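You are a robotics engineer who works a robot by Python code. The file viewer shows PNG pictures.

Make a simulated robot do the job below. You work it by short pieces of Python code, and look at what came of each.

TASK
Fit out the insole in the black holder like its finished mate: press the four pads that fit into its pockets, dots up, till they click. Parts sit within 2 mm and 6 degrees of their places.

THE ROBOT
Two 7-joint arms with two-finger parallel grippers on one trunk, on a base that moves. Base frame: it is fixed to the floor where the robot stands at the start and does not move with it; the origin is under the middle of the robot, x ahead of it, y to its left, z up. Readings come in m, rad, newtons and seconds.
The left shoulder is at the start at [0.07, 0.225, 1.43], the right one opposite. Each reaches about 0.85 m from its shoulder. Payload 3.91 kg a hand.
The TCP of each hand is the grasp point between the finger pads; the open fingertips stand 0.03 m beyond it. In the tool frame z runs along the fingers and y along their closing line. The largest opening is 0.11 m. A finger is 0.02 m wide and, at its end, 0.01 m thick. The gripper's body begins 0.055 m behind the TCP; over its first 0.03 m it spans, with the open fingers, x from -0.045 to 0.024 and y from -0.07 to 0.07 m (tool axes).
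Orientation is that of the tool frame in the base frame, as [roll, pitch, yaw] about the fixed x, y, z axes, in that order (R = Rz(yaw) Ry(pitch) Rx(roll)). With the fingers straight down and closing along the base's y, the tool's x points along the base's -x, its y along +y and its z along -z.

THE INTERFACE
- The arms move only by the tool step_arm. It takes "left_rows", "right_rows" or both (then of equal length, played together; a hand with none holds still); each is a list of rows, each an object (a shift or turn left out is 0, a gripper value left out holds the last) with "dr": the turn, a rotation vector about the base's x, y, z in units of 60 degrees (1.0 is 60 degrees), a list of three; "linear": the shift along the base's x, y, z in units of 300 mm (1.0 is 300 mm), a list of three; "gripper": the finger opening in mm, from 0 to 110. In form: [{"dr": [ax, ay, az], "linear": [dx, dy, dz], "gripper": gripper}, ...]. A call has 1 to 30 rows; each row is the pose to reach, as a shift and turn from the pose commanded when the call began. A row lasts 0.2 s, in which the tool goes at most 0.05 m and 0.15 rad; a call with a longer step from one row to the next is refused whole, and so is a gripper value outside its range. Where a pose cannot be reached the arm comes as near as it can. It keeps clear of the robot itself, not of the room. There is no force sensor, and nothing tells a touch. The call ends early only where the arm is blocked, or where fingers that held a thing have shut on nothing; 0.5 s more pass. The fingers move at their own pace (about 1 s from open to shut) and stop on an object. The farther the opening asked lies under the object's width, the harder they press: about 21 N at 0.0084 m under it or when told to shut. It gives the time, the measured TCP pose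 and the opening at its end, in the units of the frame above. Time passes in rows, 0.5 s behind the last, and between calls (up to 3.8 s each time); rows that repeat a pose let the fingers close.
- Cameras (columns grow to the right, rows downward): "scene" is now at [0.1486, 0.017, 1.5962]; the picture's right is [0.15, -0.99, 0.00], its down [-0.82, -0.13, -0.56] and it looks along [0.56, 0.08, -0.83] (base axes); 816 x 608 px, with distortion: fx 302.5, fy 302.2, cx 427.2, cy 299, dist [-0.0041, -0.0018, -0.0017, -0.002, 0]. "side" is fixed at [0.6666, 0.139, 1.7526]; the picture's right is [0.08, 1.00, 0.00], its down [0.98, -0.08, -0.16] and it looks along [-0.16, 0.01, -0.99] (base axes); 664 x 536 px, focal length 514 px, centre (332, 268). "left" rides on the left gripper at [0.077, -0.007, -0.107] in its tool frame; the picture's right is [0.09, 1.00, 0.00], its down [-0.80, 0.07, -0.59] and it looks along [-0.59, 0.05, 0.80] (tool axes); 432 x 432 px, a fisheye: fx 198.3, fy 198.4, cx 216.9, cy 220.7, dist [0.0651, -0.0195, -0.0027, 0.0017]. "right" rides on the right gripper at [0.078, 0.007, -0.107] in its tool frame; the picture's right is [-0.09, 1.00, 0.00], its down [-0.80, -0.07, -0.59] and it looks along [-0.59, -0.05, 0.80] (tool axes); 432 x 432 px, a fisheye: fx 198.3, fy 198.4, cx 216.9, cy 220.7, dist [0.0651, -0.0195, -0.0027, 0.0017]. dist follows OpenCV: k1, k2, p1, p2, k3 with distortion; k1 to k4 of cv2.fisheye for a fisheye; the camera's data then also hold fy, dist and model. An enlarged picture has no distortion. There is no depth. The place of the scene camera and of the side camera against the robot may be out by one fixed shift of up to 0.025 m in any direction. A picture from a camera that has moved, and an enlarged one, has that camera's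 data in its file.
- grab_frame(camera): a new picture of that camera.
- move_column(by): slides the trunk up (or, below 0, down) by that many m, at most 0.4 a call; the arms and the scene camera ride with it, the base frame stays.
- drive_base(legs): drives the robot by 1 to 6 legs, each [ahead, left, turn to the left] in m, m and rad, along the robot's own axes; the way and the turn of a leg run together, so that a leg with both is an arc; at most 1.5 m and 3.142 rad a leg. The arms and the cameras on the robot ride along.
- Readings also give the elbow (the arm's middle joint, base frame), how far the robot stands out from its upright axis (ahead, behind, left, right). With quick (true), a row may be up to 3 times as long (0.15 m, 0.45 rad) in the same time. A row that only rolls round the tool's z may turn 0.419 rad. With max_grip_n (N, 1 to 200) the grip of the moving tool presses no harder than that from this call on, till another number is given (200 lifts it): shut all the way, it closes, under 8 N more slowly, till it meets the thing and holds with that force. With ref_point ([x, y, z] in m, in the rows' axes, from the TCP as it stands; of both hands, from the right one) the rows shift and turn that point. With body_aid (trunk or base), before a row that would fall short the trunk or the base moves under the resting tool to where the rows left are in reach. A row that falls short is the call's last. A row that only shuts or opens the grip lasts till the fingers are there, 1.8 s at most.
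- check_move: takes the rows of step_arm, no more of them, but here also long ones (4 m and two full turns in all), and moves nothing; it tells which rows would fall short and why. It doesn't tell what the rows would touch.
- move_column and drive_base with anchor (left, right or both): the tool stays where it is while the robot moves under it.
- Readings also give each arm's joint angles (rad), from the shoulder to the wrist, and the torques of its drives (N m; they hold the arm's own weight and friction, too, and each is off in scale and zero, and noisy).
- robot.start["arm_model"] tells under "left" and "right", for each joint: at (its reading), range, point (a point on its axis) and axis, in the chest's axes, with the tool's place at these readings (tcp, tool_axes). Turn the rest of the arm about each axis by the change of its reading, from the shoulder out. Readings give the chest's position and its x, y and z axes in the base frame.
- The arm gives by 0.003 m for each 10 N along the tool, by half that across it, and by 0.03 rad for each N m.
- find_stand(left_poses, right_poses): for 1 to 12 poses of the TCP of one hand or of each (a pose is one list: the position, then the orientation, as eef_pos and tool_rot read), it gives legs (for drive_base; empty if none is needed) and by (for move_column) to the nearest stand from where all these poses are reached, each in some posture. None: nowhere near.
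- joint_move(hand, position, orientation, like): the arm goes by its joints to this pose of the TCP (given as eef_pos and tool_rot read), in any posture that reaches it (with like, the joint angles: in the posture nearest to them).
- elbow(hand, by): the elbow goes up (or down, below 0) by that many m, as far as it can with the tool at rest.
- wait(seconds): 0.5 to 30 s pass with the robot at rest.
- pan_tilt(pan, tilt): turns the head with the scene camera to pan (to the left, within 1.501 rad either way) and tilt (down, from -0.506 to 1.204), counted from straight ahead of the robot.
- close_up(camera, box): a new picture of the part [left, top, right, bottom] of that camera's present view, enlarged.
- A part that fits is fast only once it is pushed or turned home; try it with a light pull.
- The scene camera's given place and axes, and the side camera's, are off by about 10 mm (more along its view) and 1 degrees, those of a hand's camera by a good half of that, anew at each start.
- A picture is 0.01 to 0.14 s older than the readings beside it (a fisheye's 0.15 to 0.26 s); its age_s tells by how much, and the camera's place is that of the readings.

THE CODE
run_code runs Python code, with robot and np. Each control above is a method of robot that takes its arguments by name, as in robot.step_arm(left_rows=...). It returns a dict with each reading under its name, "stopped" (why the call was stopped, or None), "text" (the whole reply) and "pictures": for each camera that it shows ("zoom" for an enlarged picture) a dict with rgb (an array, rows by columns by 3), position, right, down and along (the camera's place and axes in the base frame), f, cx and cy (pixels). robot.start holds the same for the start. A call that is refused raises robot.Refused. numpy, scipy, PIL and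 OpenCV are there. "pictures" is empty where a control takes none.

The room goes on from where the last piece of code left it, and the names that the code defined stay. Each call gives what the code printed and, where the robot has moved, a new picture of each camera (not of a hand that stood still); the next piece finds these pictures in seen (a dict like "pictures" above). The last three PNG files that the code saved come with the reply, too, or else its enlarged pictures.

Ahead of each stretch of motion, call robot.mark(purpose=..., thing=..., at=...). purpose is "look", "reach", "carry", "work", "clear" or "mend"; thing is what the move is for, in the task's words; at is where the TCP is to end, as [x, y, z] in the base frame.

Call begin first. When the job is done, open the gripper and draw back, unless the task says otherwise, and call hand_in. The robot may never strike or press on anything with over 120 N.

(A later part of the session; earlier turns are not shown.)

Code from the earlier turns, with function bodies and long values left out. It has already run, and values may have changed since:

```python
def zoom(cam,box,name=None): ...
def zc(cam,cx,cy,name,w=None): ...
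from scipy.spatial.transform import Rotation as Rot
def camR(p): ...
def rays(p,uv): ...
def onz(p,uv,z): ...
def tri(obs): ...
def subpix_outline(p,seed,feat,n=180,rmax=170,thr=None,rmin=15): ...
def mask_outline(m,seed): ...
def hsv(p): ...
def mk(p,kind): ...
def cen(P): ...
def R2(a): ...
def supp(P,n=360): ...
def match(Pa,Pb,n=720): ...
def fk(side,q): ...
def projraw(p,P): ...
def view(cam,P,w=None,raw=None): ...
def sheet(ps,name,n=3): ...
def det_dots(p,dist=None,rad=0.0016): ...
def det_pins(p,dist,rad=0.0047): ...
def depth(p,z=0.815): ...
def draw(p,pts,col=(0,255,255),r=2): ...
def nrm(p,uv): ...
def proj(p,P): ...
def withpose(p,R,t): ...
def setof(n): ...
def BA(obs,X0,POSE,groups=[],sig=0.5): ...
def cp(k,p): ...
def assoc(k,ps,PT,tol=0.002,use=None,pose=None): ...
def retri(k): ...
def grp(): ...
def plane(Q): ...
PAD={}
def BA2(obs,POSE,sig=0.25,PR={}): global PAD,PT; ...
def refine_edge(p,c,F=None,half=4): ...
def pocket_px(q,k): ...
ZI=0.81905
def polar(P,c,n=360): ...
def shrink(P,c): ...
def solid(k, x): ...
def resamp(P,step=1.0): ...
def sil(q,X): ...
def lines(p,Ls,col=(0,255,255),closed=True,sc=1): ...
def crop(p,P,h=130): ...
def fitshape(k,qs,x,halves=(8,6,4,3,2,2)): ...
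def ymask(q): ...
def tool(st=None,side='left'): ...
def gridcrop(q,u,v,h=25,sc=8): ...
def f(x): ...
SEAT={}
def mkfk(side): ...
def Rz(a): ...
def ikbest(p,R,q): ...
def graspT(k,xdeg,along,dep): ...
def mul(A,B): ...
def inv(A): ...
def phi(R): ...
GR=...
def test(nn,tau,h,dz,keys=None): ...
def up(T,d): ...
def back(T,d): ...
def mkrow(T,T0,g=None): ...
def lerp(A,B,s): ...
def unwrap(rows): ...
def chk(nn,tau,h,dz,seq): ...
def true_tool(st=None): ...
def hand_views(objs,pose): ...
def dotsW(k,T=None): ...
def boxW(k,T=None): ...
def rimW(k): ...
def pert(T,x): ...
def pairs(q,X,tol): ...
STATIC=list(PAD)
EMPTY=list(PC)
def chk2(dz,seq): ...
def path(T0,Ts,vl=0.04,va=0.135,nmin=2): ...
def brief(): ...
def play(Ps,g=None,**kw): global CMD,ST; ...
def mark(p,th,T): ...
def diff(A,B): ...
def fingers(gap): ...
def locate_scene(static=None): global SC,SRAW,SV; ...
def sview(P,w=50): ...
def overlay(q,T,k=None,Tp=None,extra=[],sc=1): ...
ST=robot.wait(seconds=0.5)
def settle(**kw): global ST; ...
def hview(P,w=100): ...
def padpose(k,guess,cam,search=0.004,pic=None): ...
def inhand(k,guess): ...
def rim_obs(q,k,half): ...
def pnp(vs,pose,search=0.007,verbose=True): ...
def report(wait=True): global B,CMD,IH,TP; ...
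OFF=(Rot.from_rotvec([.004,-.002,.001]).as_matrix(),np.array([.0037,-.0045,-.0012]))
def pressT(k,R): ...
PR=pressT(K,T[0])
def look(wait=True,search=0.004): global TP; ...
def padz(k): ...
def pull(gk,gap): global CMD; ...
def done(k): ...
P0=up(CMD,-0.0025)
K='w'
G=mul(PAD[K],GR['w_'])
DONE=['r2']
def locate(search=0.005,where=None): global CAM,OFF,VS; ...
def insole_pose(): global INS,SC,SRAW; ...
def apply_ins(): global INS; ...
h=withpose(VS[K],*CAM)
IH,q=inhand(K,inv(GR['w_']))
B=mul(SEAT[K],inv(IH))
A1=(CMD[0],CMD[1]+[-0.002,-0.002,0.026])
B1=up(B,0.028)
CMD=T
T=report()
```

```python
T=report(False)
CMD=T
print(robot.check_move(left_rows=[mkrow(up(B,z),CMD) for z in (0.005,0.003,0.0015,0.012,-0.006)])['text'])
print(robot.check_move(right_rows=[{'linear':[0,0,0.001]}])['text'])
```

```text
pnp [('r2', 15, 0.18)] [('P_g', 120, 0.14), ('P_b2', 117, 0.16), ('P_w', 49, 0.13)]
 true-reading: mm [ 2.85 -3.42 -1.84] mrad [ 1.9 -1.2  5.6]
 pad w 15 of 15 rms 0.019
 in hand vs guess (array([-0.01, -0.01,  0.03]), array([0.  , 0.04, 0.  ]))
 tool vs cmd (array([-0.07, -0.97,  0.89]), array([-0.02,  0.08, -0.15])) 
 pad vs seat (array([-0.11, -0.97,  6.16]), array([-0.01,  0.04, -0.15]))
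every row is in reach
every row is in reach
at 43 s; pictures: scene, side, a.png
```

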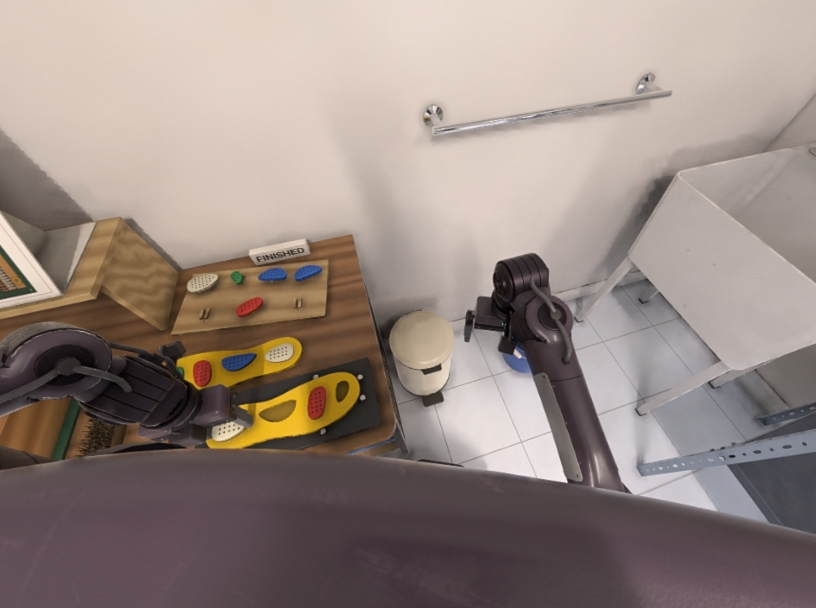

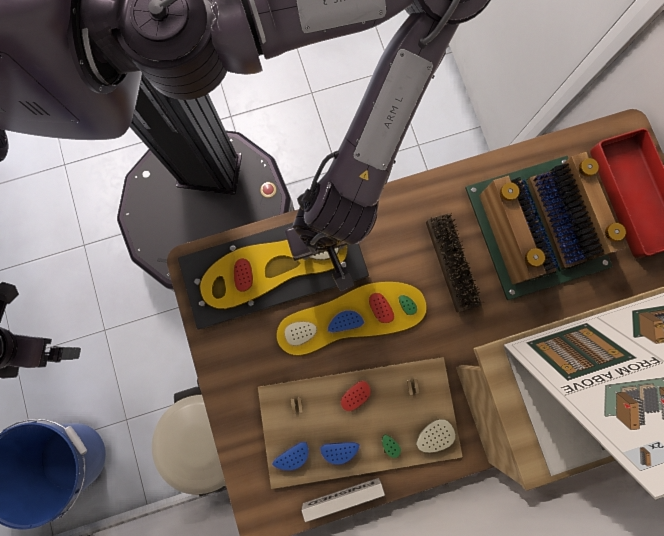

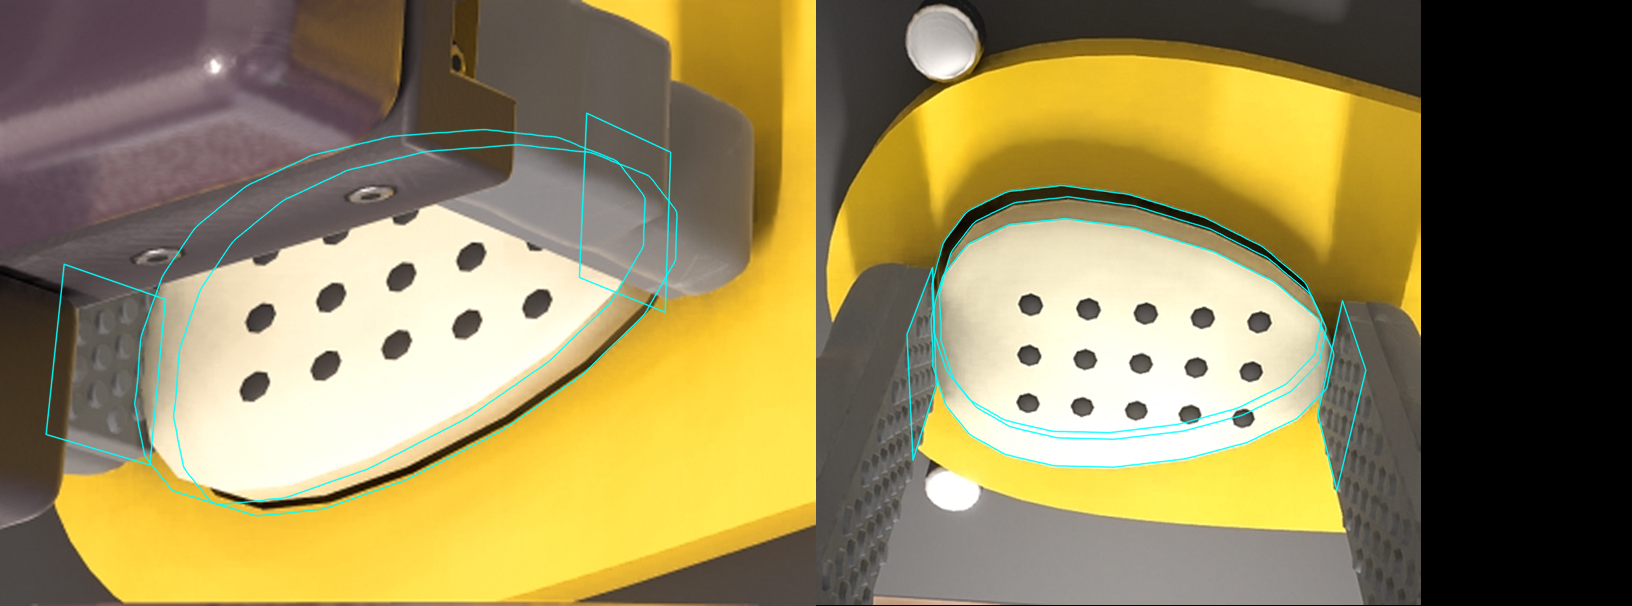

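```python
play([up(B,0.0056),up(B,0.0046)]);print(ST['right_joint angles']);T=report()
```

```text
t 43.9 stopped None pos [0.4604, 0.1532, 0.8543] gap 0.0574 q [1.475, 2.011, -2.098, 2.325, -1.063, -0.368, -0.932] tq [-0.52, 1.77, 4.35, 1.71, 0.09, -0.12, -0.04] trunk [-0.745, 0.195]
[0.065, -0.056, -0.344, 1.782, -0.11, -1.864, 0.452]
 pnp [('r2', 15, 0.16)] [('P_g', 120, 0.15), ('P_b2', 120, 0.17), ('P_w', 46, 0.1)]
 true-reading: mm [ 2.24 -3.88 -1.17] mrad [ 2.  -0.8  5.6]
 pad w 15 of 15 rms 0.016
 in hand vs guess (array([-0.02, -0.05,  0.11]), array([0.05, 0.03, 0.02]))
 tool vs cmd (array([ 0.01, -0.02,  0.34]), array([-0.  ,  0.07, -0.15])) 
 pad vs seat (array([-0.05,  0.02,  4.83]), array([ 0.05,  0.05, -0.17]))
at 44 s; pictures: scene, side, a.png
```

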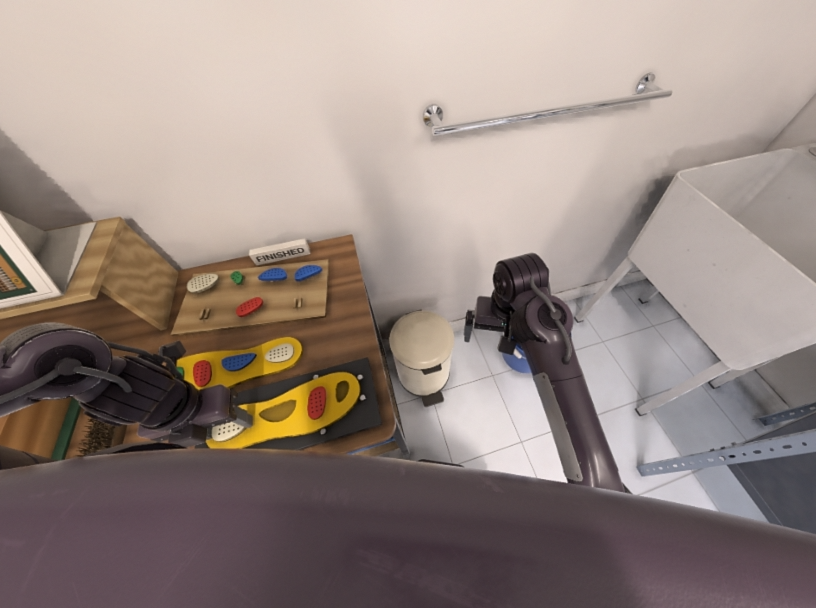

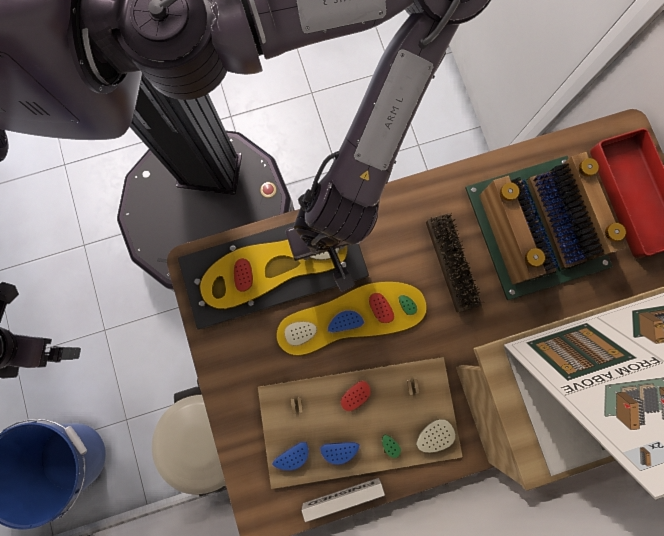

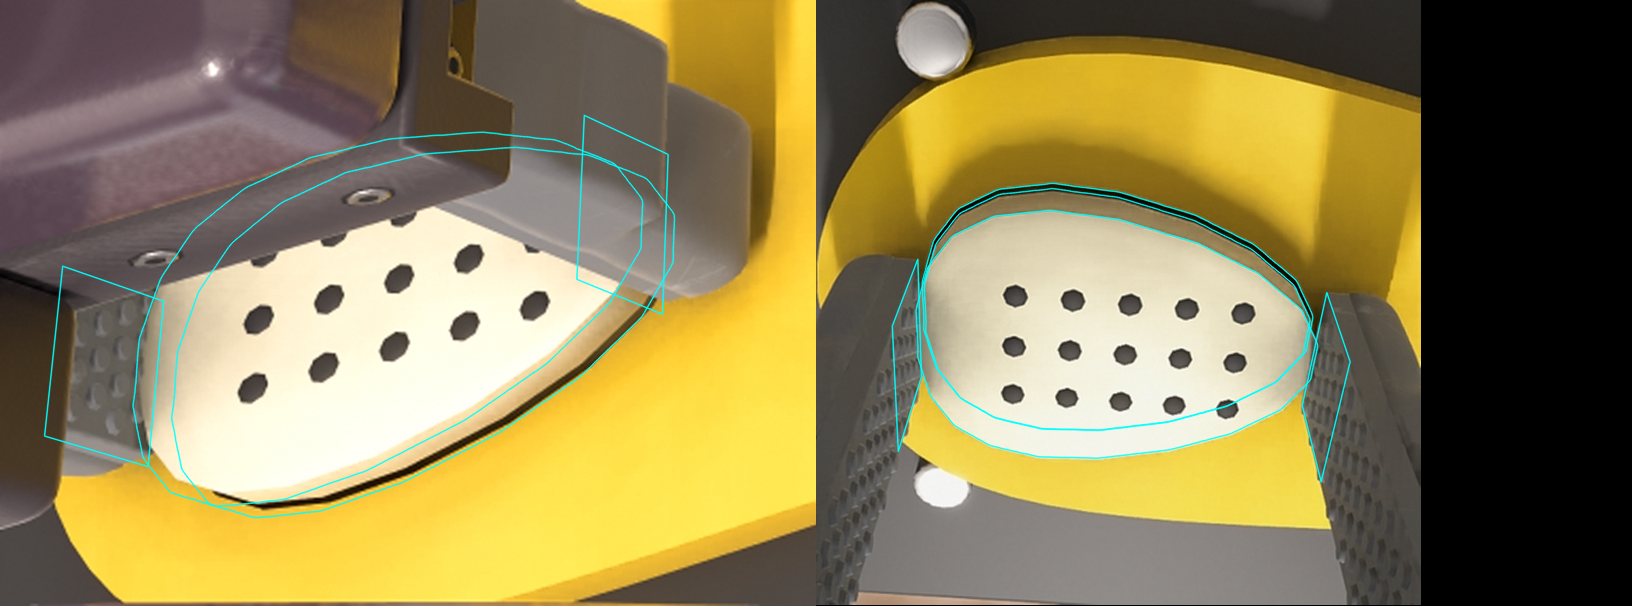

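```python
CMD=T
play([up(B,0.0032),up(B,0.0016)]);T=report(False)
```

```text
t 45.2 stopped None pos [0.46, 0.1531, 0.8508] gap 0.0574 q [1.471, 2.0, -2.108, 2.318, -1.051, -0.374, -0.923] tq [0.8, 2.54, 4.63, 1.99, -0.03, 0.07, -0.07] trunk [-0.745, 0.195]
 pnp [('r2', 15, 0.14)] [('P_g', 120, 0.14), ('P_b2', 118, 0.18), ('P_w', 16, 0.31)]
 true-reading: mm [ 2.76 -4.22 -0.44] mrad [-0.1 -2.1 -4.7]
 pad w 15 of 15 rms 0.019
 in hand vs guess (array([ 0.04,  0.04, -0.12]), array([-0.01, -0.04, -0.  ]))
 tool vs cmd (array([ 0.19, -0.35,  0.45]), array([ 0.04,  0.  , -0.13])) 
 pad vs seat (array([ 0.23, -0.35,  2.18]), array([ 0.03,  0.04, -0.13]))
at 45 s; pictures: scene, left, side, a.png
```

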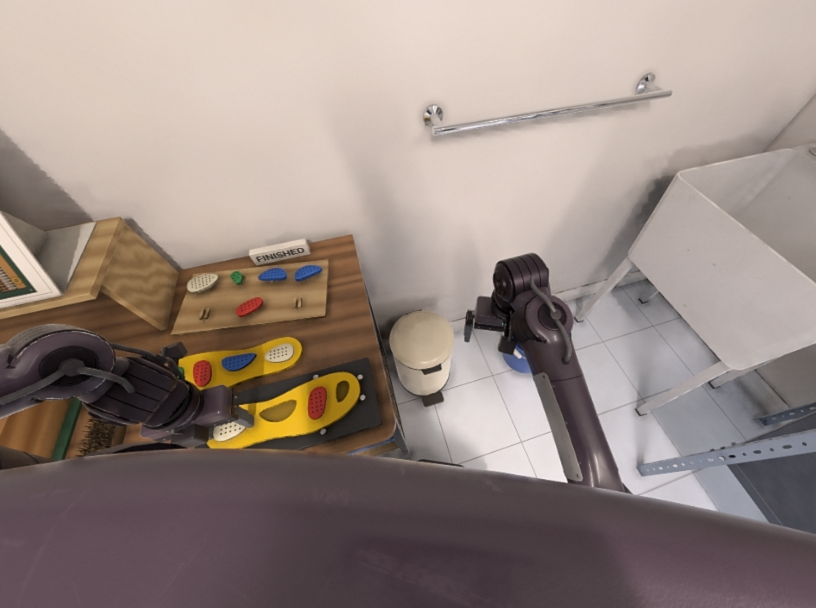

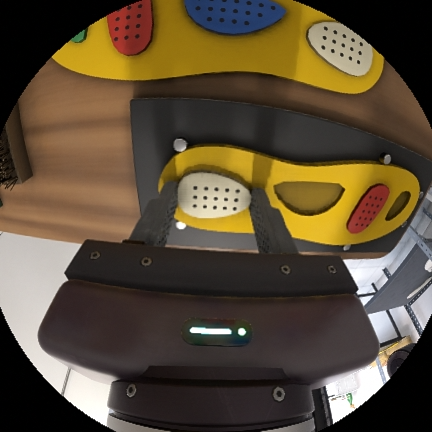

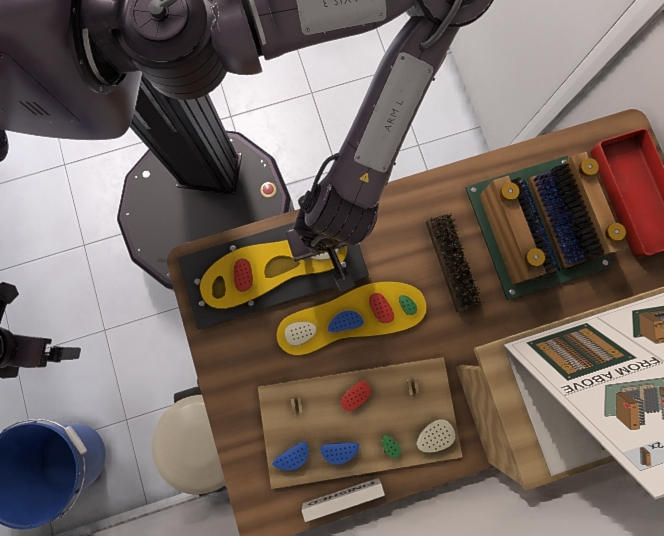

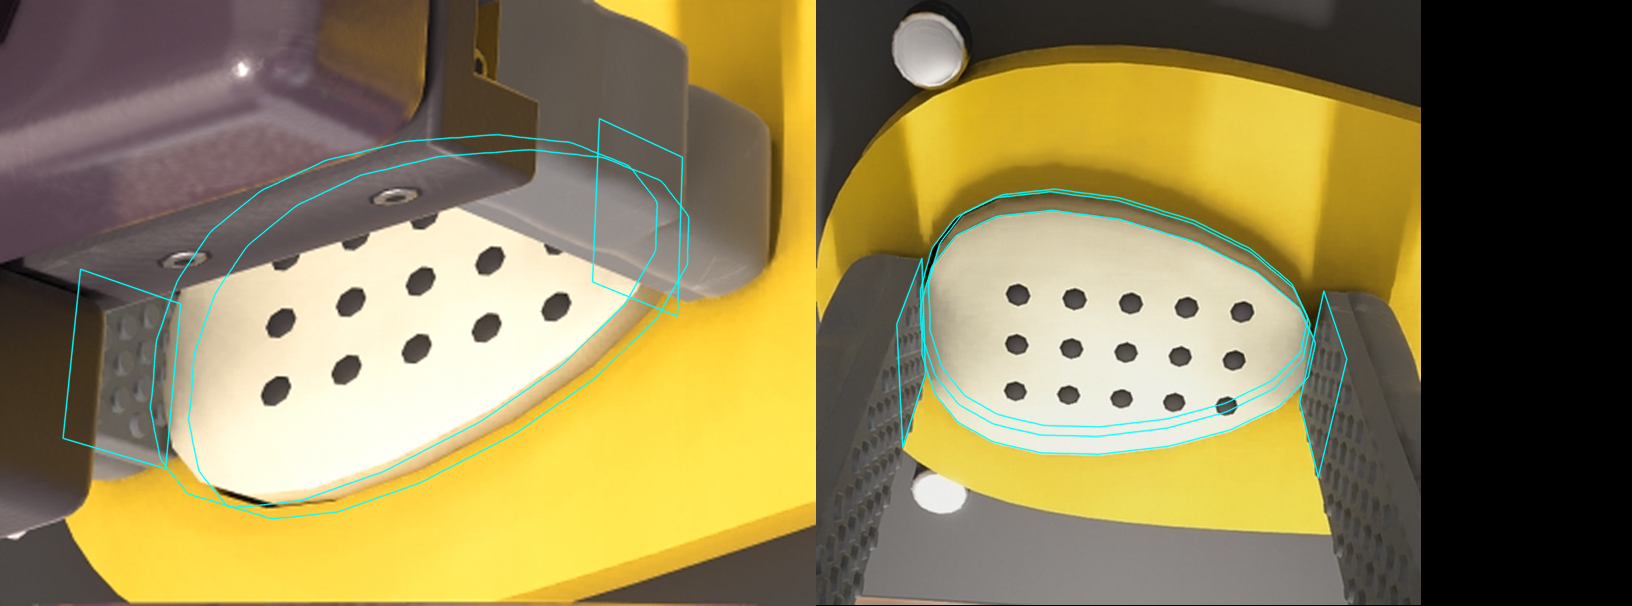

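```python
def release_press(name,gap,gap2):
    global CMD,PR
    PR=pressT(K,CMD[0]);mark('work',name,PR)
    play([CMD,up(CMD,0.005),up(PR,0.007)],gap)
    T=look(False);d,a=diff(TP,SEAT[K])
    assert np.abs(d[:2]).max()<1 and d[2]<1.5 and np.abs(a).max()<1.5,'not flat in pocket'
    CMD=lerp(CMD,T,0.6)
    play([up(PR,z) for z in ([0.006,0.005] if gap>50 else [])+[0.0045,0.0038,0.003,0.002,-0.001,-0.004,-0.007]],0)
    T=locate();print(' pressing',diff(T,CMD));padz(K)
    play([up(PR,-0.001),up(PR,0.004),up(PR,0.004)],[None,gap2,gap2])
    return look()
CMD=lerp(CMD,T,0.6)
T=release_press('white pad',64,66)
```

```text
t 46.6 stopped None pos [0.4597, 0.1543, 0.863] gap 0.0643 q [1.468, 2.025, -2.063, 2.342, -1.096, -0.36, -0.909] tq [-0.11, 1.86, 4.26, 1.81, -0.01, -0.13, -0.07] trunk [-0.745, 0.195]
 pnp [('r2', 15, 0.13)] [('P_g', 120, 0.12), ('P_b2', 118, 0.2), ('P_w', 24, 0.15)]
 true-reading: mm [ 2.35 -3.14 -3.41] mrad [-7.  -0.1  3.7]
 pad w 15 of 15 rms 0.014
 tool vs cmd (array([-0.41, -0.04, -1.66]), array([-0.35, -0.05,  0.37])) 
 pad vs seat (array([ 0.02, -0.24,  0.8 ]), array([-0.02, -0.19,  0.29])) tips over insole 10.54
 t 48.9 stopped None pos [0.4592, 0.1534, 0.8546] gap 0.0099 q [1.457, 2.002, -2.08, 2.32, -1.061, -0.365, -0.93] tq [-2.27, 0.65, 0.1, -1.67, 0.97, -0.29, -0.16] trunk [-0.745, 0.195]
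 pnp [('r2', 15, 0.17)] [('P_g', 120, 0.14), ('P_b2', 117, 0.22), ('P_w', 36, 0.16)]
 true-reading: mm [ 3.46 -2.98 -0.17] mrad [-0.6  0.7  1.7]
 pressing (array([ 0.21, -0.78,  7.18]), array([ 0.03, -0.06, -0.26]))
 dots 4 shift from seat mm [-0.1661  0.032  -0.6851]
 t 50.4 stopped None pos [0.4595, 0.1542, 0.8601] gap 0.0658 q [1.461, 2.023, -2.059, 2.337, -1.091, -0.361, -0.92] tq [0.37, 2.24, 4.46, 1.81, -0.05, 0.03, -0.03] trunk [-0.745, 0.195]
 pnp [('r2', 15, 0.16)] [('P_g', 120, 0.11), ('P_b2', 115, 0.21), ('P_w', 26, 0.19)]
 true-reading: mm [ 2.84 -2.29 -1.23] mrad [1.6 2.2 5.5]
 pad w 15 of 15 rms 0.01
 tool vs cmd (array([0.29, 0.6 , 0.62]), array([0.15, 0.03, 0.07])) 
 pad vs seat (array([-0.03,  0.05, -0.3 ]), array([ 0.02, -0.12,  0.21])) tips over insole 9.82
at 51 s; pictures: scene, left, side, a.png
```

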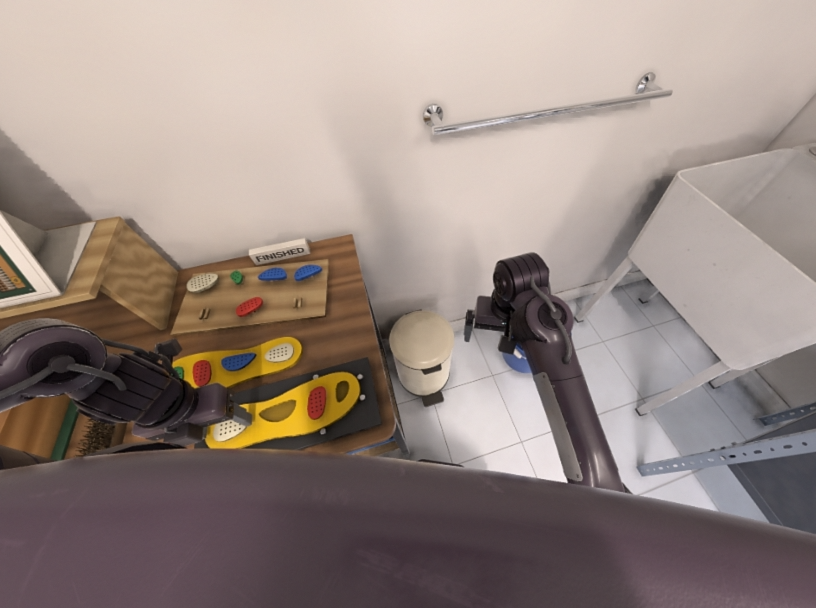

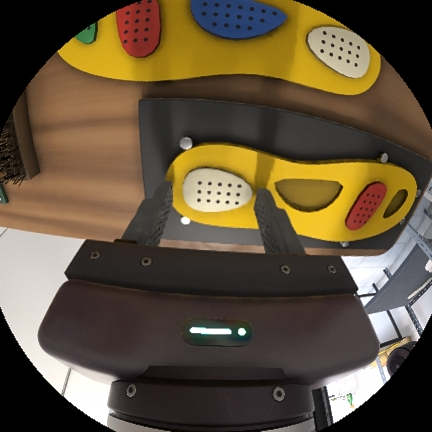

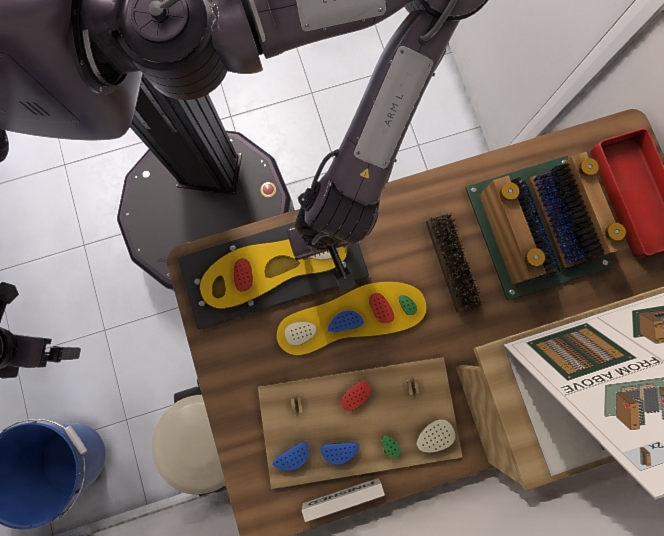

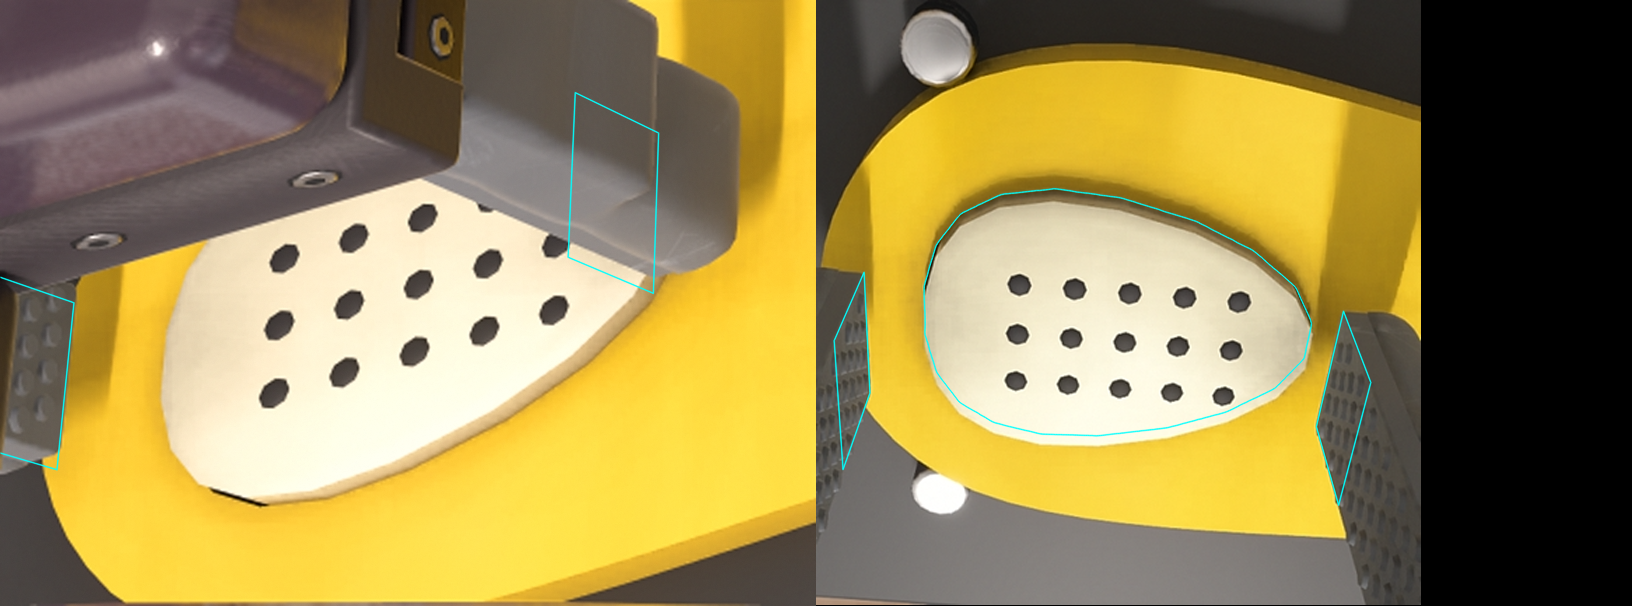

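```python
CMD=lerp(CMD,T,0.7)
def pull(gk,gap):
    global CMD,P0
    P=mul(SEAT[K],GR[gk]);P0=P=(P[0],np.r_[P[1][:2],ZI+0.03+(0.0015 if K=='b2' else 0.0008)])
    play([up(P,0.003),P,P,up(P,0.0012),up(P,0.0025)],[gap,gap]+[GR[gk][2]*1000-6]*3,max_grip_n=3)
    return look()
T=pull('w_',66)
```

```text
t 53.4 stopped None pos [0.4598, 0.1524, 0.8537] gap 0.0582 q [1.452, 1.995, -2.079, 2.327, -1.066, -0.372, -0.913] tq [0.02, 2.56, 4.86, 2.15, 0.02, -0.08, -0.1] trunk [-0.745, 0.195]
 pnp [('r2', 15, 0.23)] [('P_g', 120, 0.14), ('P_b2', 118, 0.24), ('P_w', 28, 0.19)]
 true-reading: mm [ 2.07 -3.33 -4.03] mrad [  1.9 -29.    7.2]
 pad w 15 of 15 rms 0.011
 tool vs cmd (array([-1.03, -0.32, -2.68]), array([ 0.33, -1.43, -0.13])) 
 pad vs seat (array([ 0.04,  0.03, -0.14]), array([-0.07, -0.13,  0.21])) tips over insole 0.62
at 54 s; pictures: scene, left, side, a.png
```

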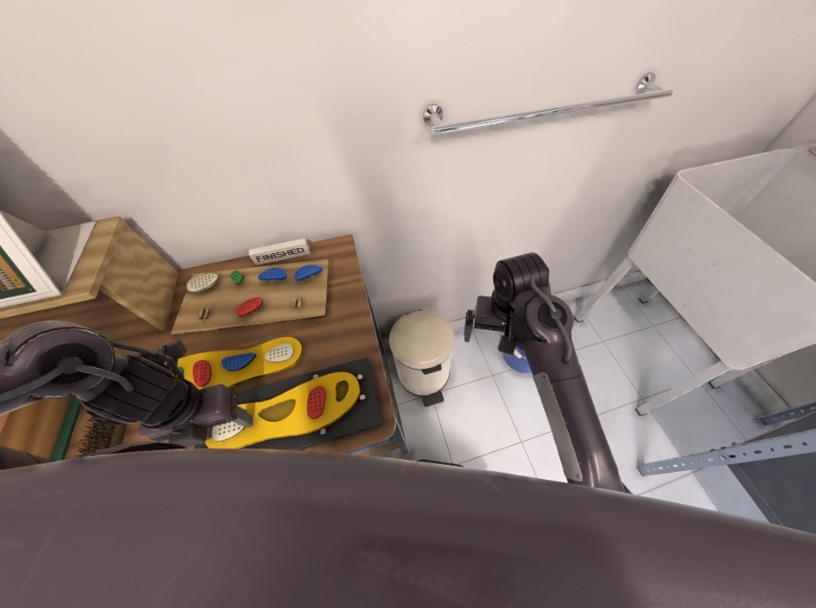

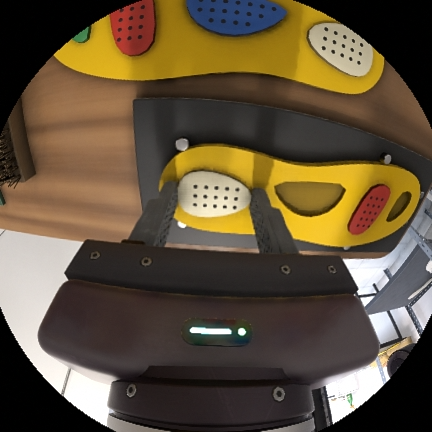

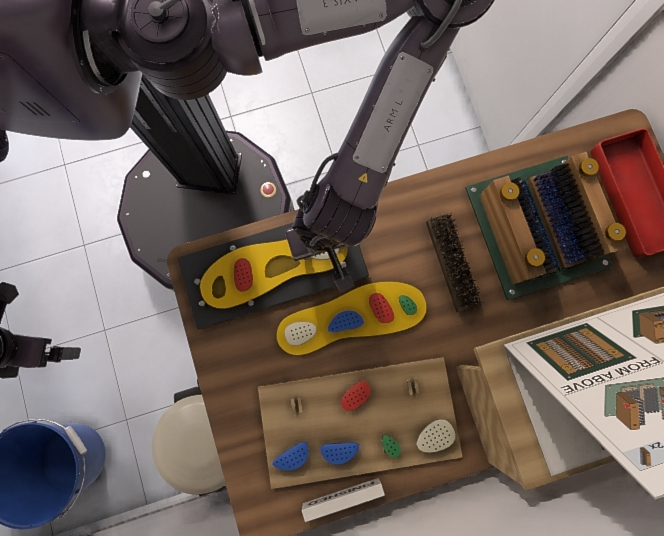

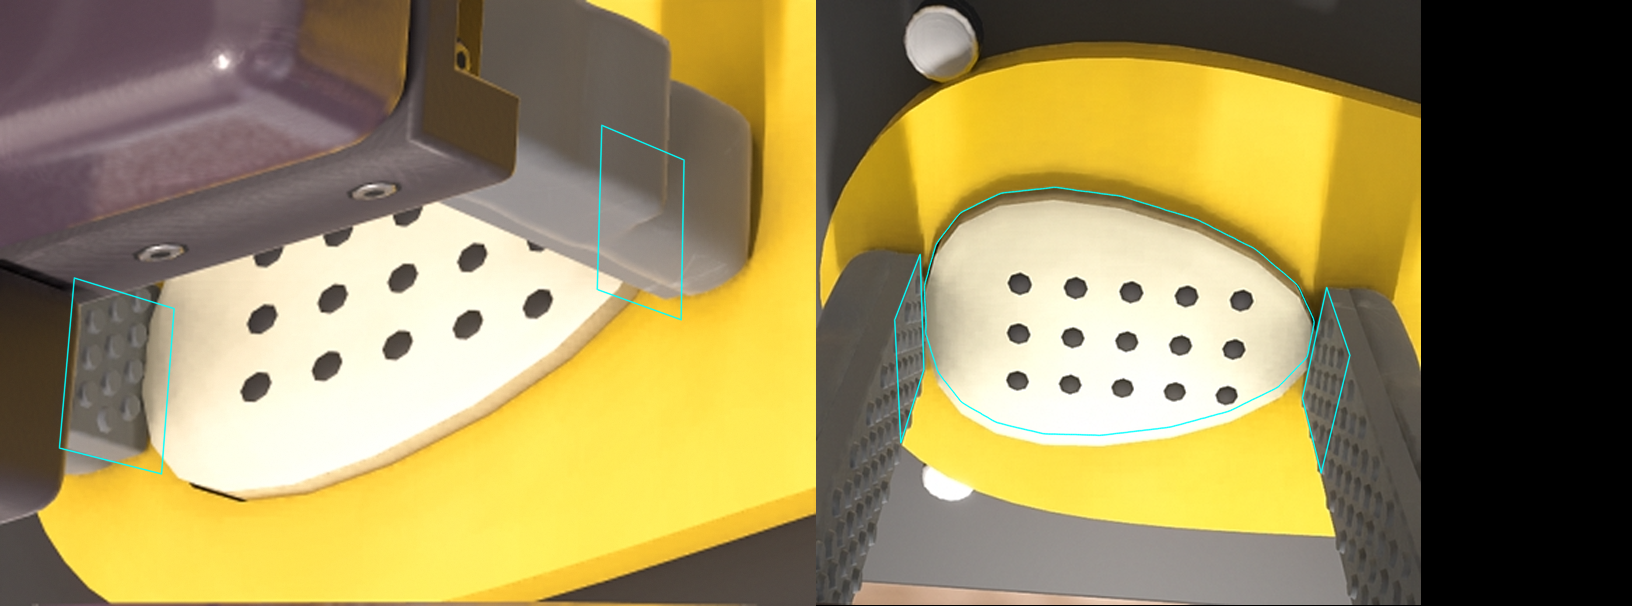

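```python
def done(k):
    PAD[k]=TP;EMPTY.remove(k);DONE.append(k)
def letgo(name,gap):
    mark('clear',name,up(P0,0.014));play([P0,P0,up(P0,0.005),up(P0,0.014)],[None,gap,gap,gap],max_grip_n=14)
def approach(gk,name,gap):
    global G,OFF
    G=mul(PAD[K],GR[gk]);OFF=(Rot.from_rotvec([0,0,.003]).as_matrix(),np.array([.0035,-.002,-.001]));mark('reach',name,G)
    A1=up(CMD,0.015);G1=back(G,0.038)
    play(path(CMD,[up(lerp(A1,G1,.5),0.008),G1,back(G,0.014)]),gap)
    T=settle();print(diff(T,CMD))
    h=withpose(VS[K],*CAM);sheet([overlay(sview(PAD[K][1],70),T,K),overlay(h,T,K,sc=1.4)],'a.png');return T
done('w');letgo('white pad',66)
K='b2';GR['b2_']=graspT('b2',5,-0.003,0.0072)
T=approach('b2_','blue pad',45)
```

```text
t 55.3 stopped None pos [0.4591, 0.1528, 0.8654] gap 0.0658 q [1.449, 2.021, -2.03, 2.351, -1.11, -0.351, -0.901] tq [-0.32, 2.67, 4.69, 1.53, -0.07, 0.08, -0.14] trunk [-0.745, 0.195]
 t 57.7 stopped stopped in row 11 (right hand): the arm was blocked (arm near the robot's body); the commanded pose is now the measured one pos [0.7337, 0.0962, 0.8905] gap 0.045 q [1.6, 1.127, -1.911, 1.557, -1.255, 0.021, -1.71] tq [12.71, 0.07, 6.88, -0.99, 0.19, 0.05, -0.08] trunk [-0.746, 0.194]
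time: 57.7
left_eef_pos: [0.7337, 0.0962, 0.8905]
left_tool_rot: [3.136, -0.002, -0.772]
left_finger_gap: 0.045
left_joint angles: [1.6, 1.127, -1.911, 1.557, -1.255, 0.021, -1.71]
left_joint torques: [12.71, 0.07, 6.88, -0.99, 0.19, 0.05, -0.08]
left_elbow: [0.5012, 0.2384, 1.2443]
right_eef_pos: [0.601, -0.3584, 0.8472]
right_tool_rot: [3.141, -0.001, 2.936]
right_finger_gap: 0.1101
right_joint angles: [0.061, -0.056, -0.346, 1.794, -0.11, -1.871, 0.454]
right_joint torques: [7.66, -5.13, 0.05, 7.57, 0.02, 0.12, -0.08]
right_elbow: [0.2519, -0.4152, 0.9483]
left joints allow a turn about the tool's z of: [1.396, -4.712]
trunk travel left (down, up): [-0.746, 0.194]
robot x, y, heading: [0.1912, -0.1987, -0.202]
stands out: [0.57, 0.265, 0.559, 0.28]
chest position: [0.1922, -0.194, 1.2479]
chest axes: [[0.9791, -0.2032, -0.002], [0.2032, 0.9791, -0.0022], [0.0024, 0.0017, 1.0]]
head pan, tilt: [0.154, 0.97]
stopped in row 11 (right hand): the arm was blocked (arm near the robot's body); the commanded pose is now the measured one
Traceback (most recent call last):
  File "code59", line 15, in <module>
    T=approach('b2_','blue pad',45)
  File "code59", line 10, in approach
    play(path(CMD,[up(lerp(A1,G1,.5),0.008),G1,back(G,0.014)]),gap)
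    ~~~~^^^^^^^^^^^^^^^^^^^^^^^^^^^^^^^^^^^^^^^^^^^^^^^^^^^^^^^^^^^
  File "code31", line 24, in play
    if ST['stopped']: print(ST['text']);raise RuntimeError('stopped')
                                        ^^^^^^^^^^^^^^^^^^^^^^^^^^^^^
RuntimeError: stopped
at 58 s; pictures: scene, left, side
```

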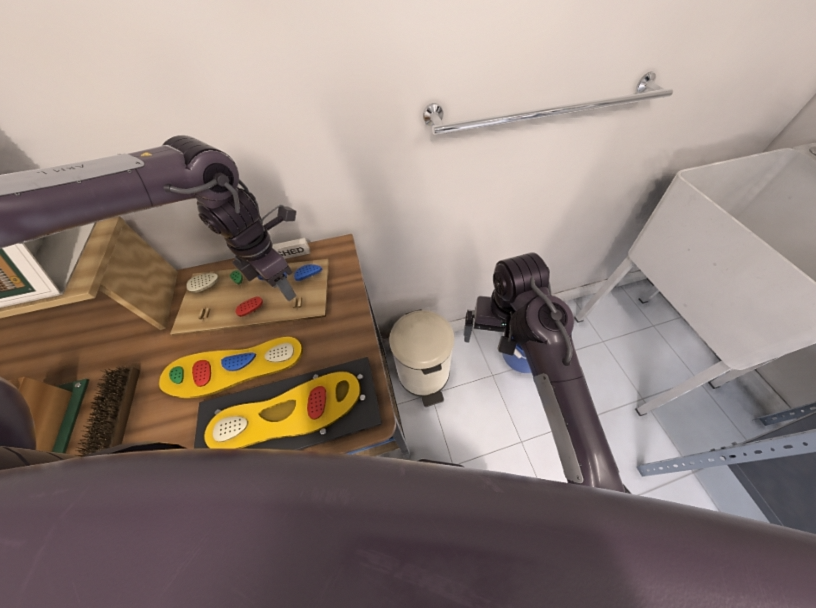

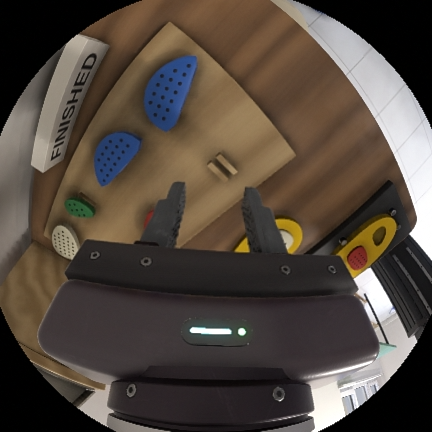

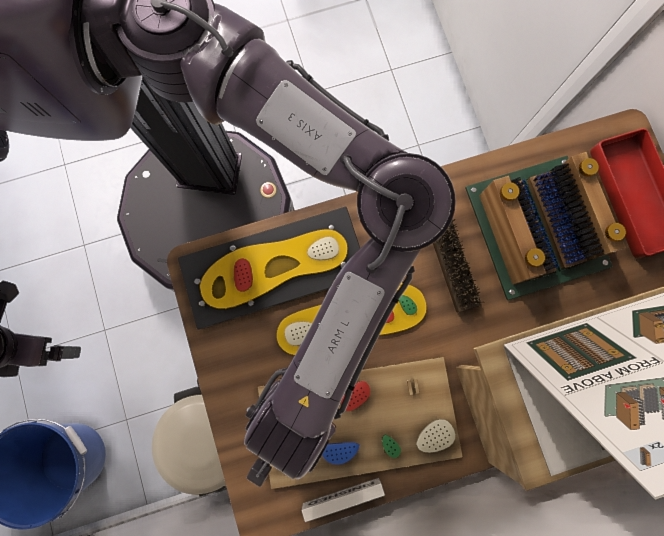

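```python
insole_pose();apply_ins()
d=np.array([0.0,-0.11,0.0]);rr=[{'linear':(d*s/0.3).tolist()} for s in (0.15,0.5,0.85,1)]
print(robot.check_move(right_rows=rr)['text'])
robot.mark(purpose='mend',thing='idle right arm, clear of the trunk',at=(np.array(ST['right_eef_pos'])+d).tolist())
ST=robot.step_arm(right_rows=rr);print(ST['stopped'],ST['right_joint angles'],ST['right_elbow'])
assert not ST['stopped']
CMD=locate();mark('reach','blue pad',G)
play(path(CMD,[back(G,0.034),back(G,0.014)]),45)
T=settle();print(diff(T,CMD))
h=withpose(VS[K],*CAM);sheet([overlay(sview(PAD[K][1],70),T,K),overlay(h,T,K,sc=1.4)],'a.png')
```

```text
pnp [('g', 7, 0.15), ('r1', 15, 0.06), ('b2', 17, 0.2), ('W', 27, 0.1), ('mg', 7, 0.14), ('mr', 15, 0.13), ('mb', 17, 0.1), ('mw', 15, 0.15)] []
 scene cam moved (array([-1.83,  0.22, -2.64]), array([ 0.01, -0.08,  0.03]))
 pnp [('r2', 15, 0.39), ('w', 15, 0.16)] [('P_g', 120, 0.28), ('P_b2', 58, 0.2)]
  g (array([ 0.21, -0.09, -0.76]), array([ 0.26, -0.33, -0.02]))
  r2 (array([ 0.23, -0.08, -0.68]), array([ 0.26, -0.33, -0.02]))
  b2 (array([ 0.24, -0.08, -0.44]), array([ 0.26, -0.33, -0.02]))
  w (array([ 0.28, -0.07, -0.22]), array([ 0.26, -0.33, -0.02]))
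right hand would fall short: row 2, 3, 4 (row 2: the arm would meet the robot's body; short by 0.01 m and 0.0 rad; another posture of the arm reaches the last pose; with body_aid the robot looks for a place from which the rows are in reach)
stopped in row 3 (right hand): the arm was blocked (arm near the robot's body); the commanded pose is now the measured one [0.047, -0.14, -0.103, 1.791, -0.456, -1.881, 0.546] [0.2555, -0.3937, 0.9577]
Traceback (most recent call last):
  File "code60", line 7, in <module>
    assert not ST['stopped']
           ^^^^^^^^^^^^^^^^^
AssertionError
at 60 s; pictures: scene, right, side, 434_zoom.png, 435_zoom.png, 436_zoom.png
```

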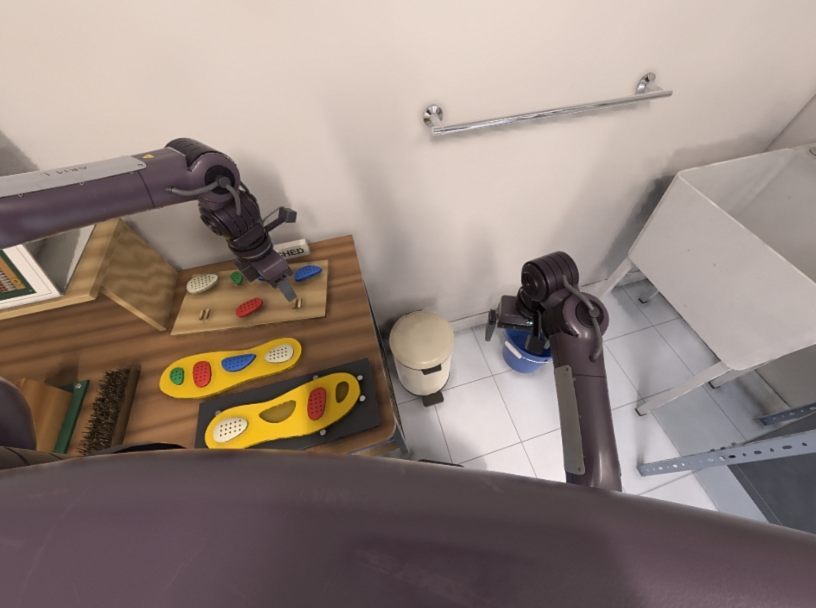

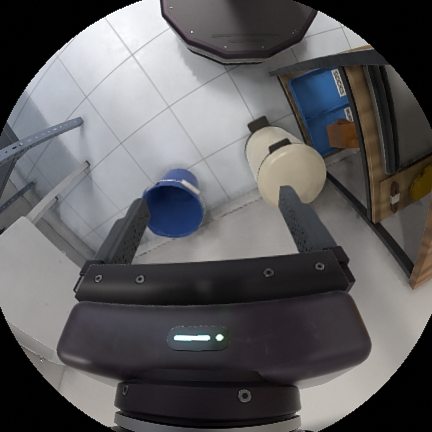

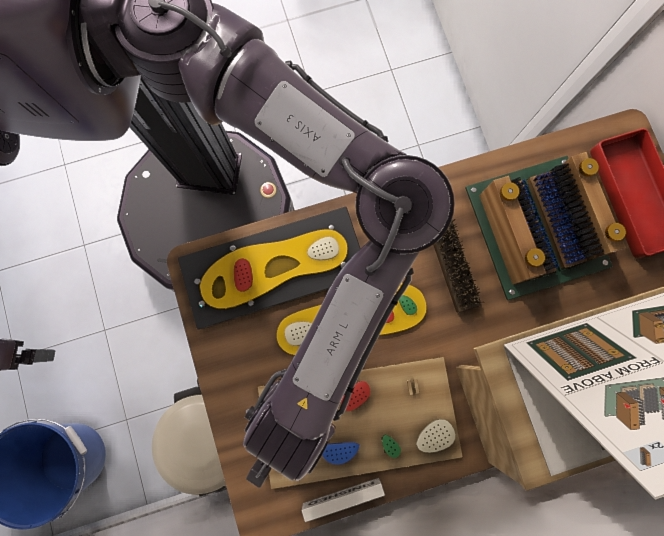

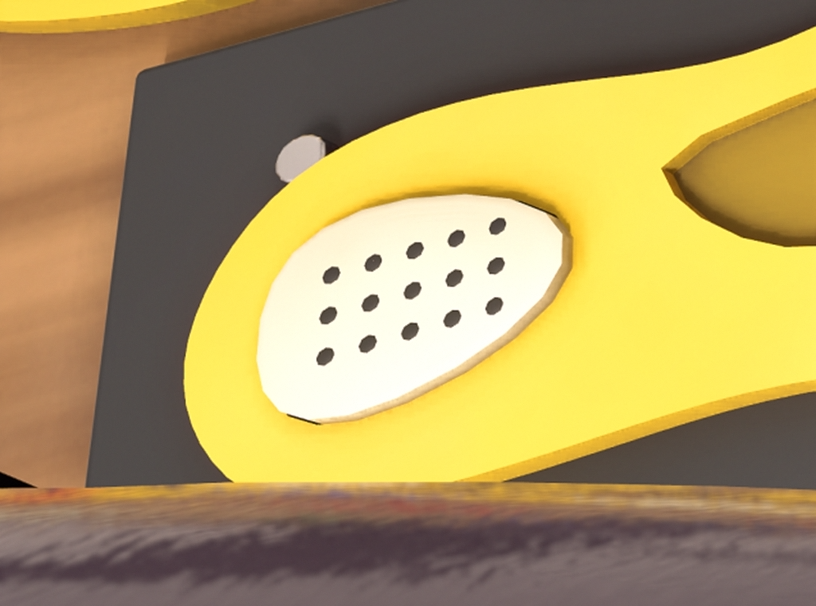

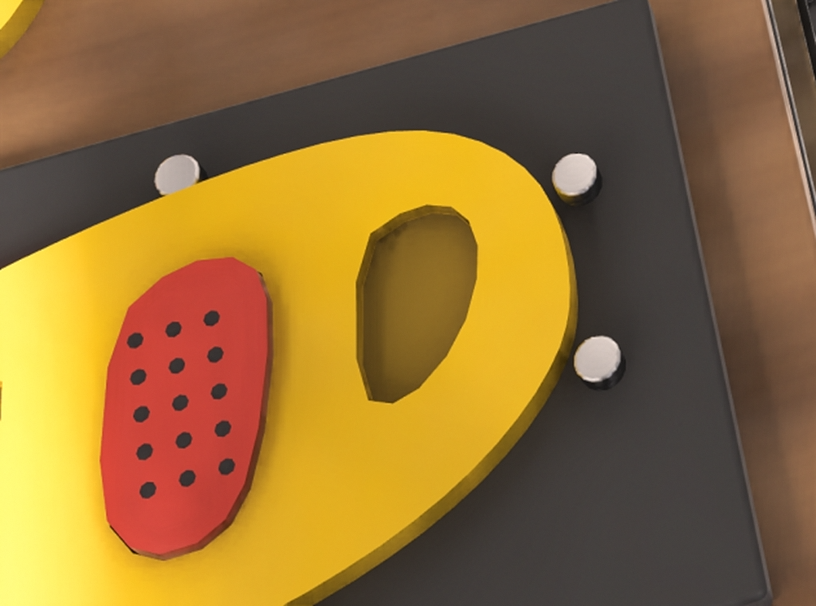

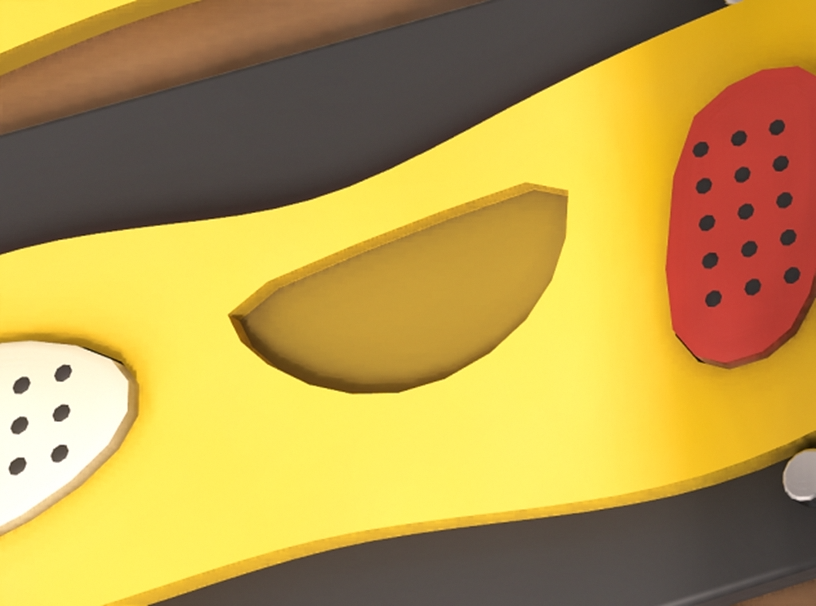

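```python
print(ST['text'])
FKR,RGR=mkfk('right');q=np.array(ST['right_joint angles']);p0,R0,P,J=FKR(q)
for q2 in np.arange(-0.1,0.61,0.1):
    for it in range(30):
        pp,RR,P,J=FKR(q);e=np.r_[p0-pp,Rot.from_matrix(R0@RR.T).as_rotvec(),q2-q[1]];q=q+0.5*np.linalg.solve(np.r_[J,[np.eye(7)[1]]],e)
    print(np.round(q,2),np.round(P[3],3))
    if abs(q2-0.3)<1e-6: QL=q.copy()
```

```text
time: 59.9
left_eef_pos: [0.7354, 0.0959, 0.89]
left_tool_rot: [3.133, 0.0, -0.772]
left_finger_gap: 0.045
left_joint angles: [1.593, 1.126, -1.913, 1.553, -1.248, 0.019, -1.709]
left_joint torques: [13.16, 0.31, 6.89, -0.97, 0.03, -0.02, -0.11]
left_elbow: [0.4994, 0.2383, 1.2481]
right_eef_pos: [0.6029, -0.4042, 0.8469]
right_tool_rot: [3.141, -0.002, 2.936]
right_finger_gap: 0.1101
right_joint angles: [0.047, -0.14, -0.103, 1.791, -0.456, -1.881, 0.546]
right_joint torques: [7.34, -3.62, -1.06, 7.64, 0.05, 0.01, -0.05]
right_elbow: [0.2555, -0.3937, 0.9577]
right hand out of reach, approached as far as the arm can: row 2 (row 2: the arm would meet the robot's body; short by 0.01 m and 0.0 rad)
right joints allow a turn about the tool's z of: [3.316, 0.0]
trunk travel left (down, up): [-0.746, 0.194]
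robot x, y, heading: [0.1912, -0.1987, -0.202]
stands out: [0.571, 0.265, 0.558, 0.285]
chest position: [0.1946, -0.1943, 1.2497]
chest axes: [[0.9791, -0.2033, -0.0035], [0.2033, 0.9791, -0.0017], [0.0038, 0.0009, 1.0]]
head pan, tilt: [0.154, 0.97]
stopped in row 3 (right hand): the arm was blocked (arm near the robot's body); the commanded pose is now the measured one
[ 0.04 -0.1  -0.16  1.8  -0.32 -1.87  0.46] [ 0.099 -0.194 -0.297]
[ 0.06 -0.   -0.29  1.81  0.06 -1.86  0.24] [ 0.103 -0.221 -0.298]
[ 0.12  0.1  -0.45  1.79  0.47 -1.88 -0.01] [ 0.118 -0.248 -0.295]
[ 0.22  0.2  -0.63  1.74  0.91 -1.94 -0.27] [ 0.147 -0.275 -0.285]
[ 0.39  0.3  -0.86  1.66  1.32 -2.07 -0.5 ] [ 0.188 -0.301 -0.265]
[ 0.62  0.4  -1.19  1.57  1.69 -2.3  -0.63] [ 0.237 -0.327 -0.225]
[ 13.44   0.5  -30.65  -3.57  21.61 -23.46  -6.63] [-0.195 -0.379 -0.008]
[ 30.22   0.6  -16.56 -34.91  51.69   1.35 -14.18] [-0.092 -0.397  0.193]
at 60 s; pictures: none, as the robot has not moved
```

```python
robot.mark(purpose='mend',thing='idle right elbow, clear of the trunk',at=list(ST['right_eef_pos']))
ST=robot.joint_move(hand='right',position=list(ST['right_eef_pos']),orientation=list(ST['right_tool_rot']),like=[0.15,0.13,-0.50,1.78,0.6,-1.89,-0.09]);print(ST['text'])
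```

```text
Traceback (most recent call last):
  File "code62", line 3, in <module>
    ST=robot.joint_move(hand='right',position=list(ST['right_eef_pos']),orientation=list(ST['right_tool_rot']),like=[0.15,0.13,-0.50,1.78,0.6,-1.89,-0.09]);print(ST['text'])
Refused: it found no way there; nothing moved
at 60 s; pictures: scene, side
```

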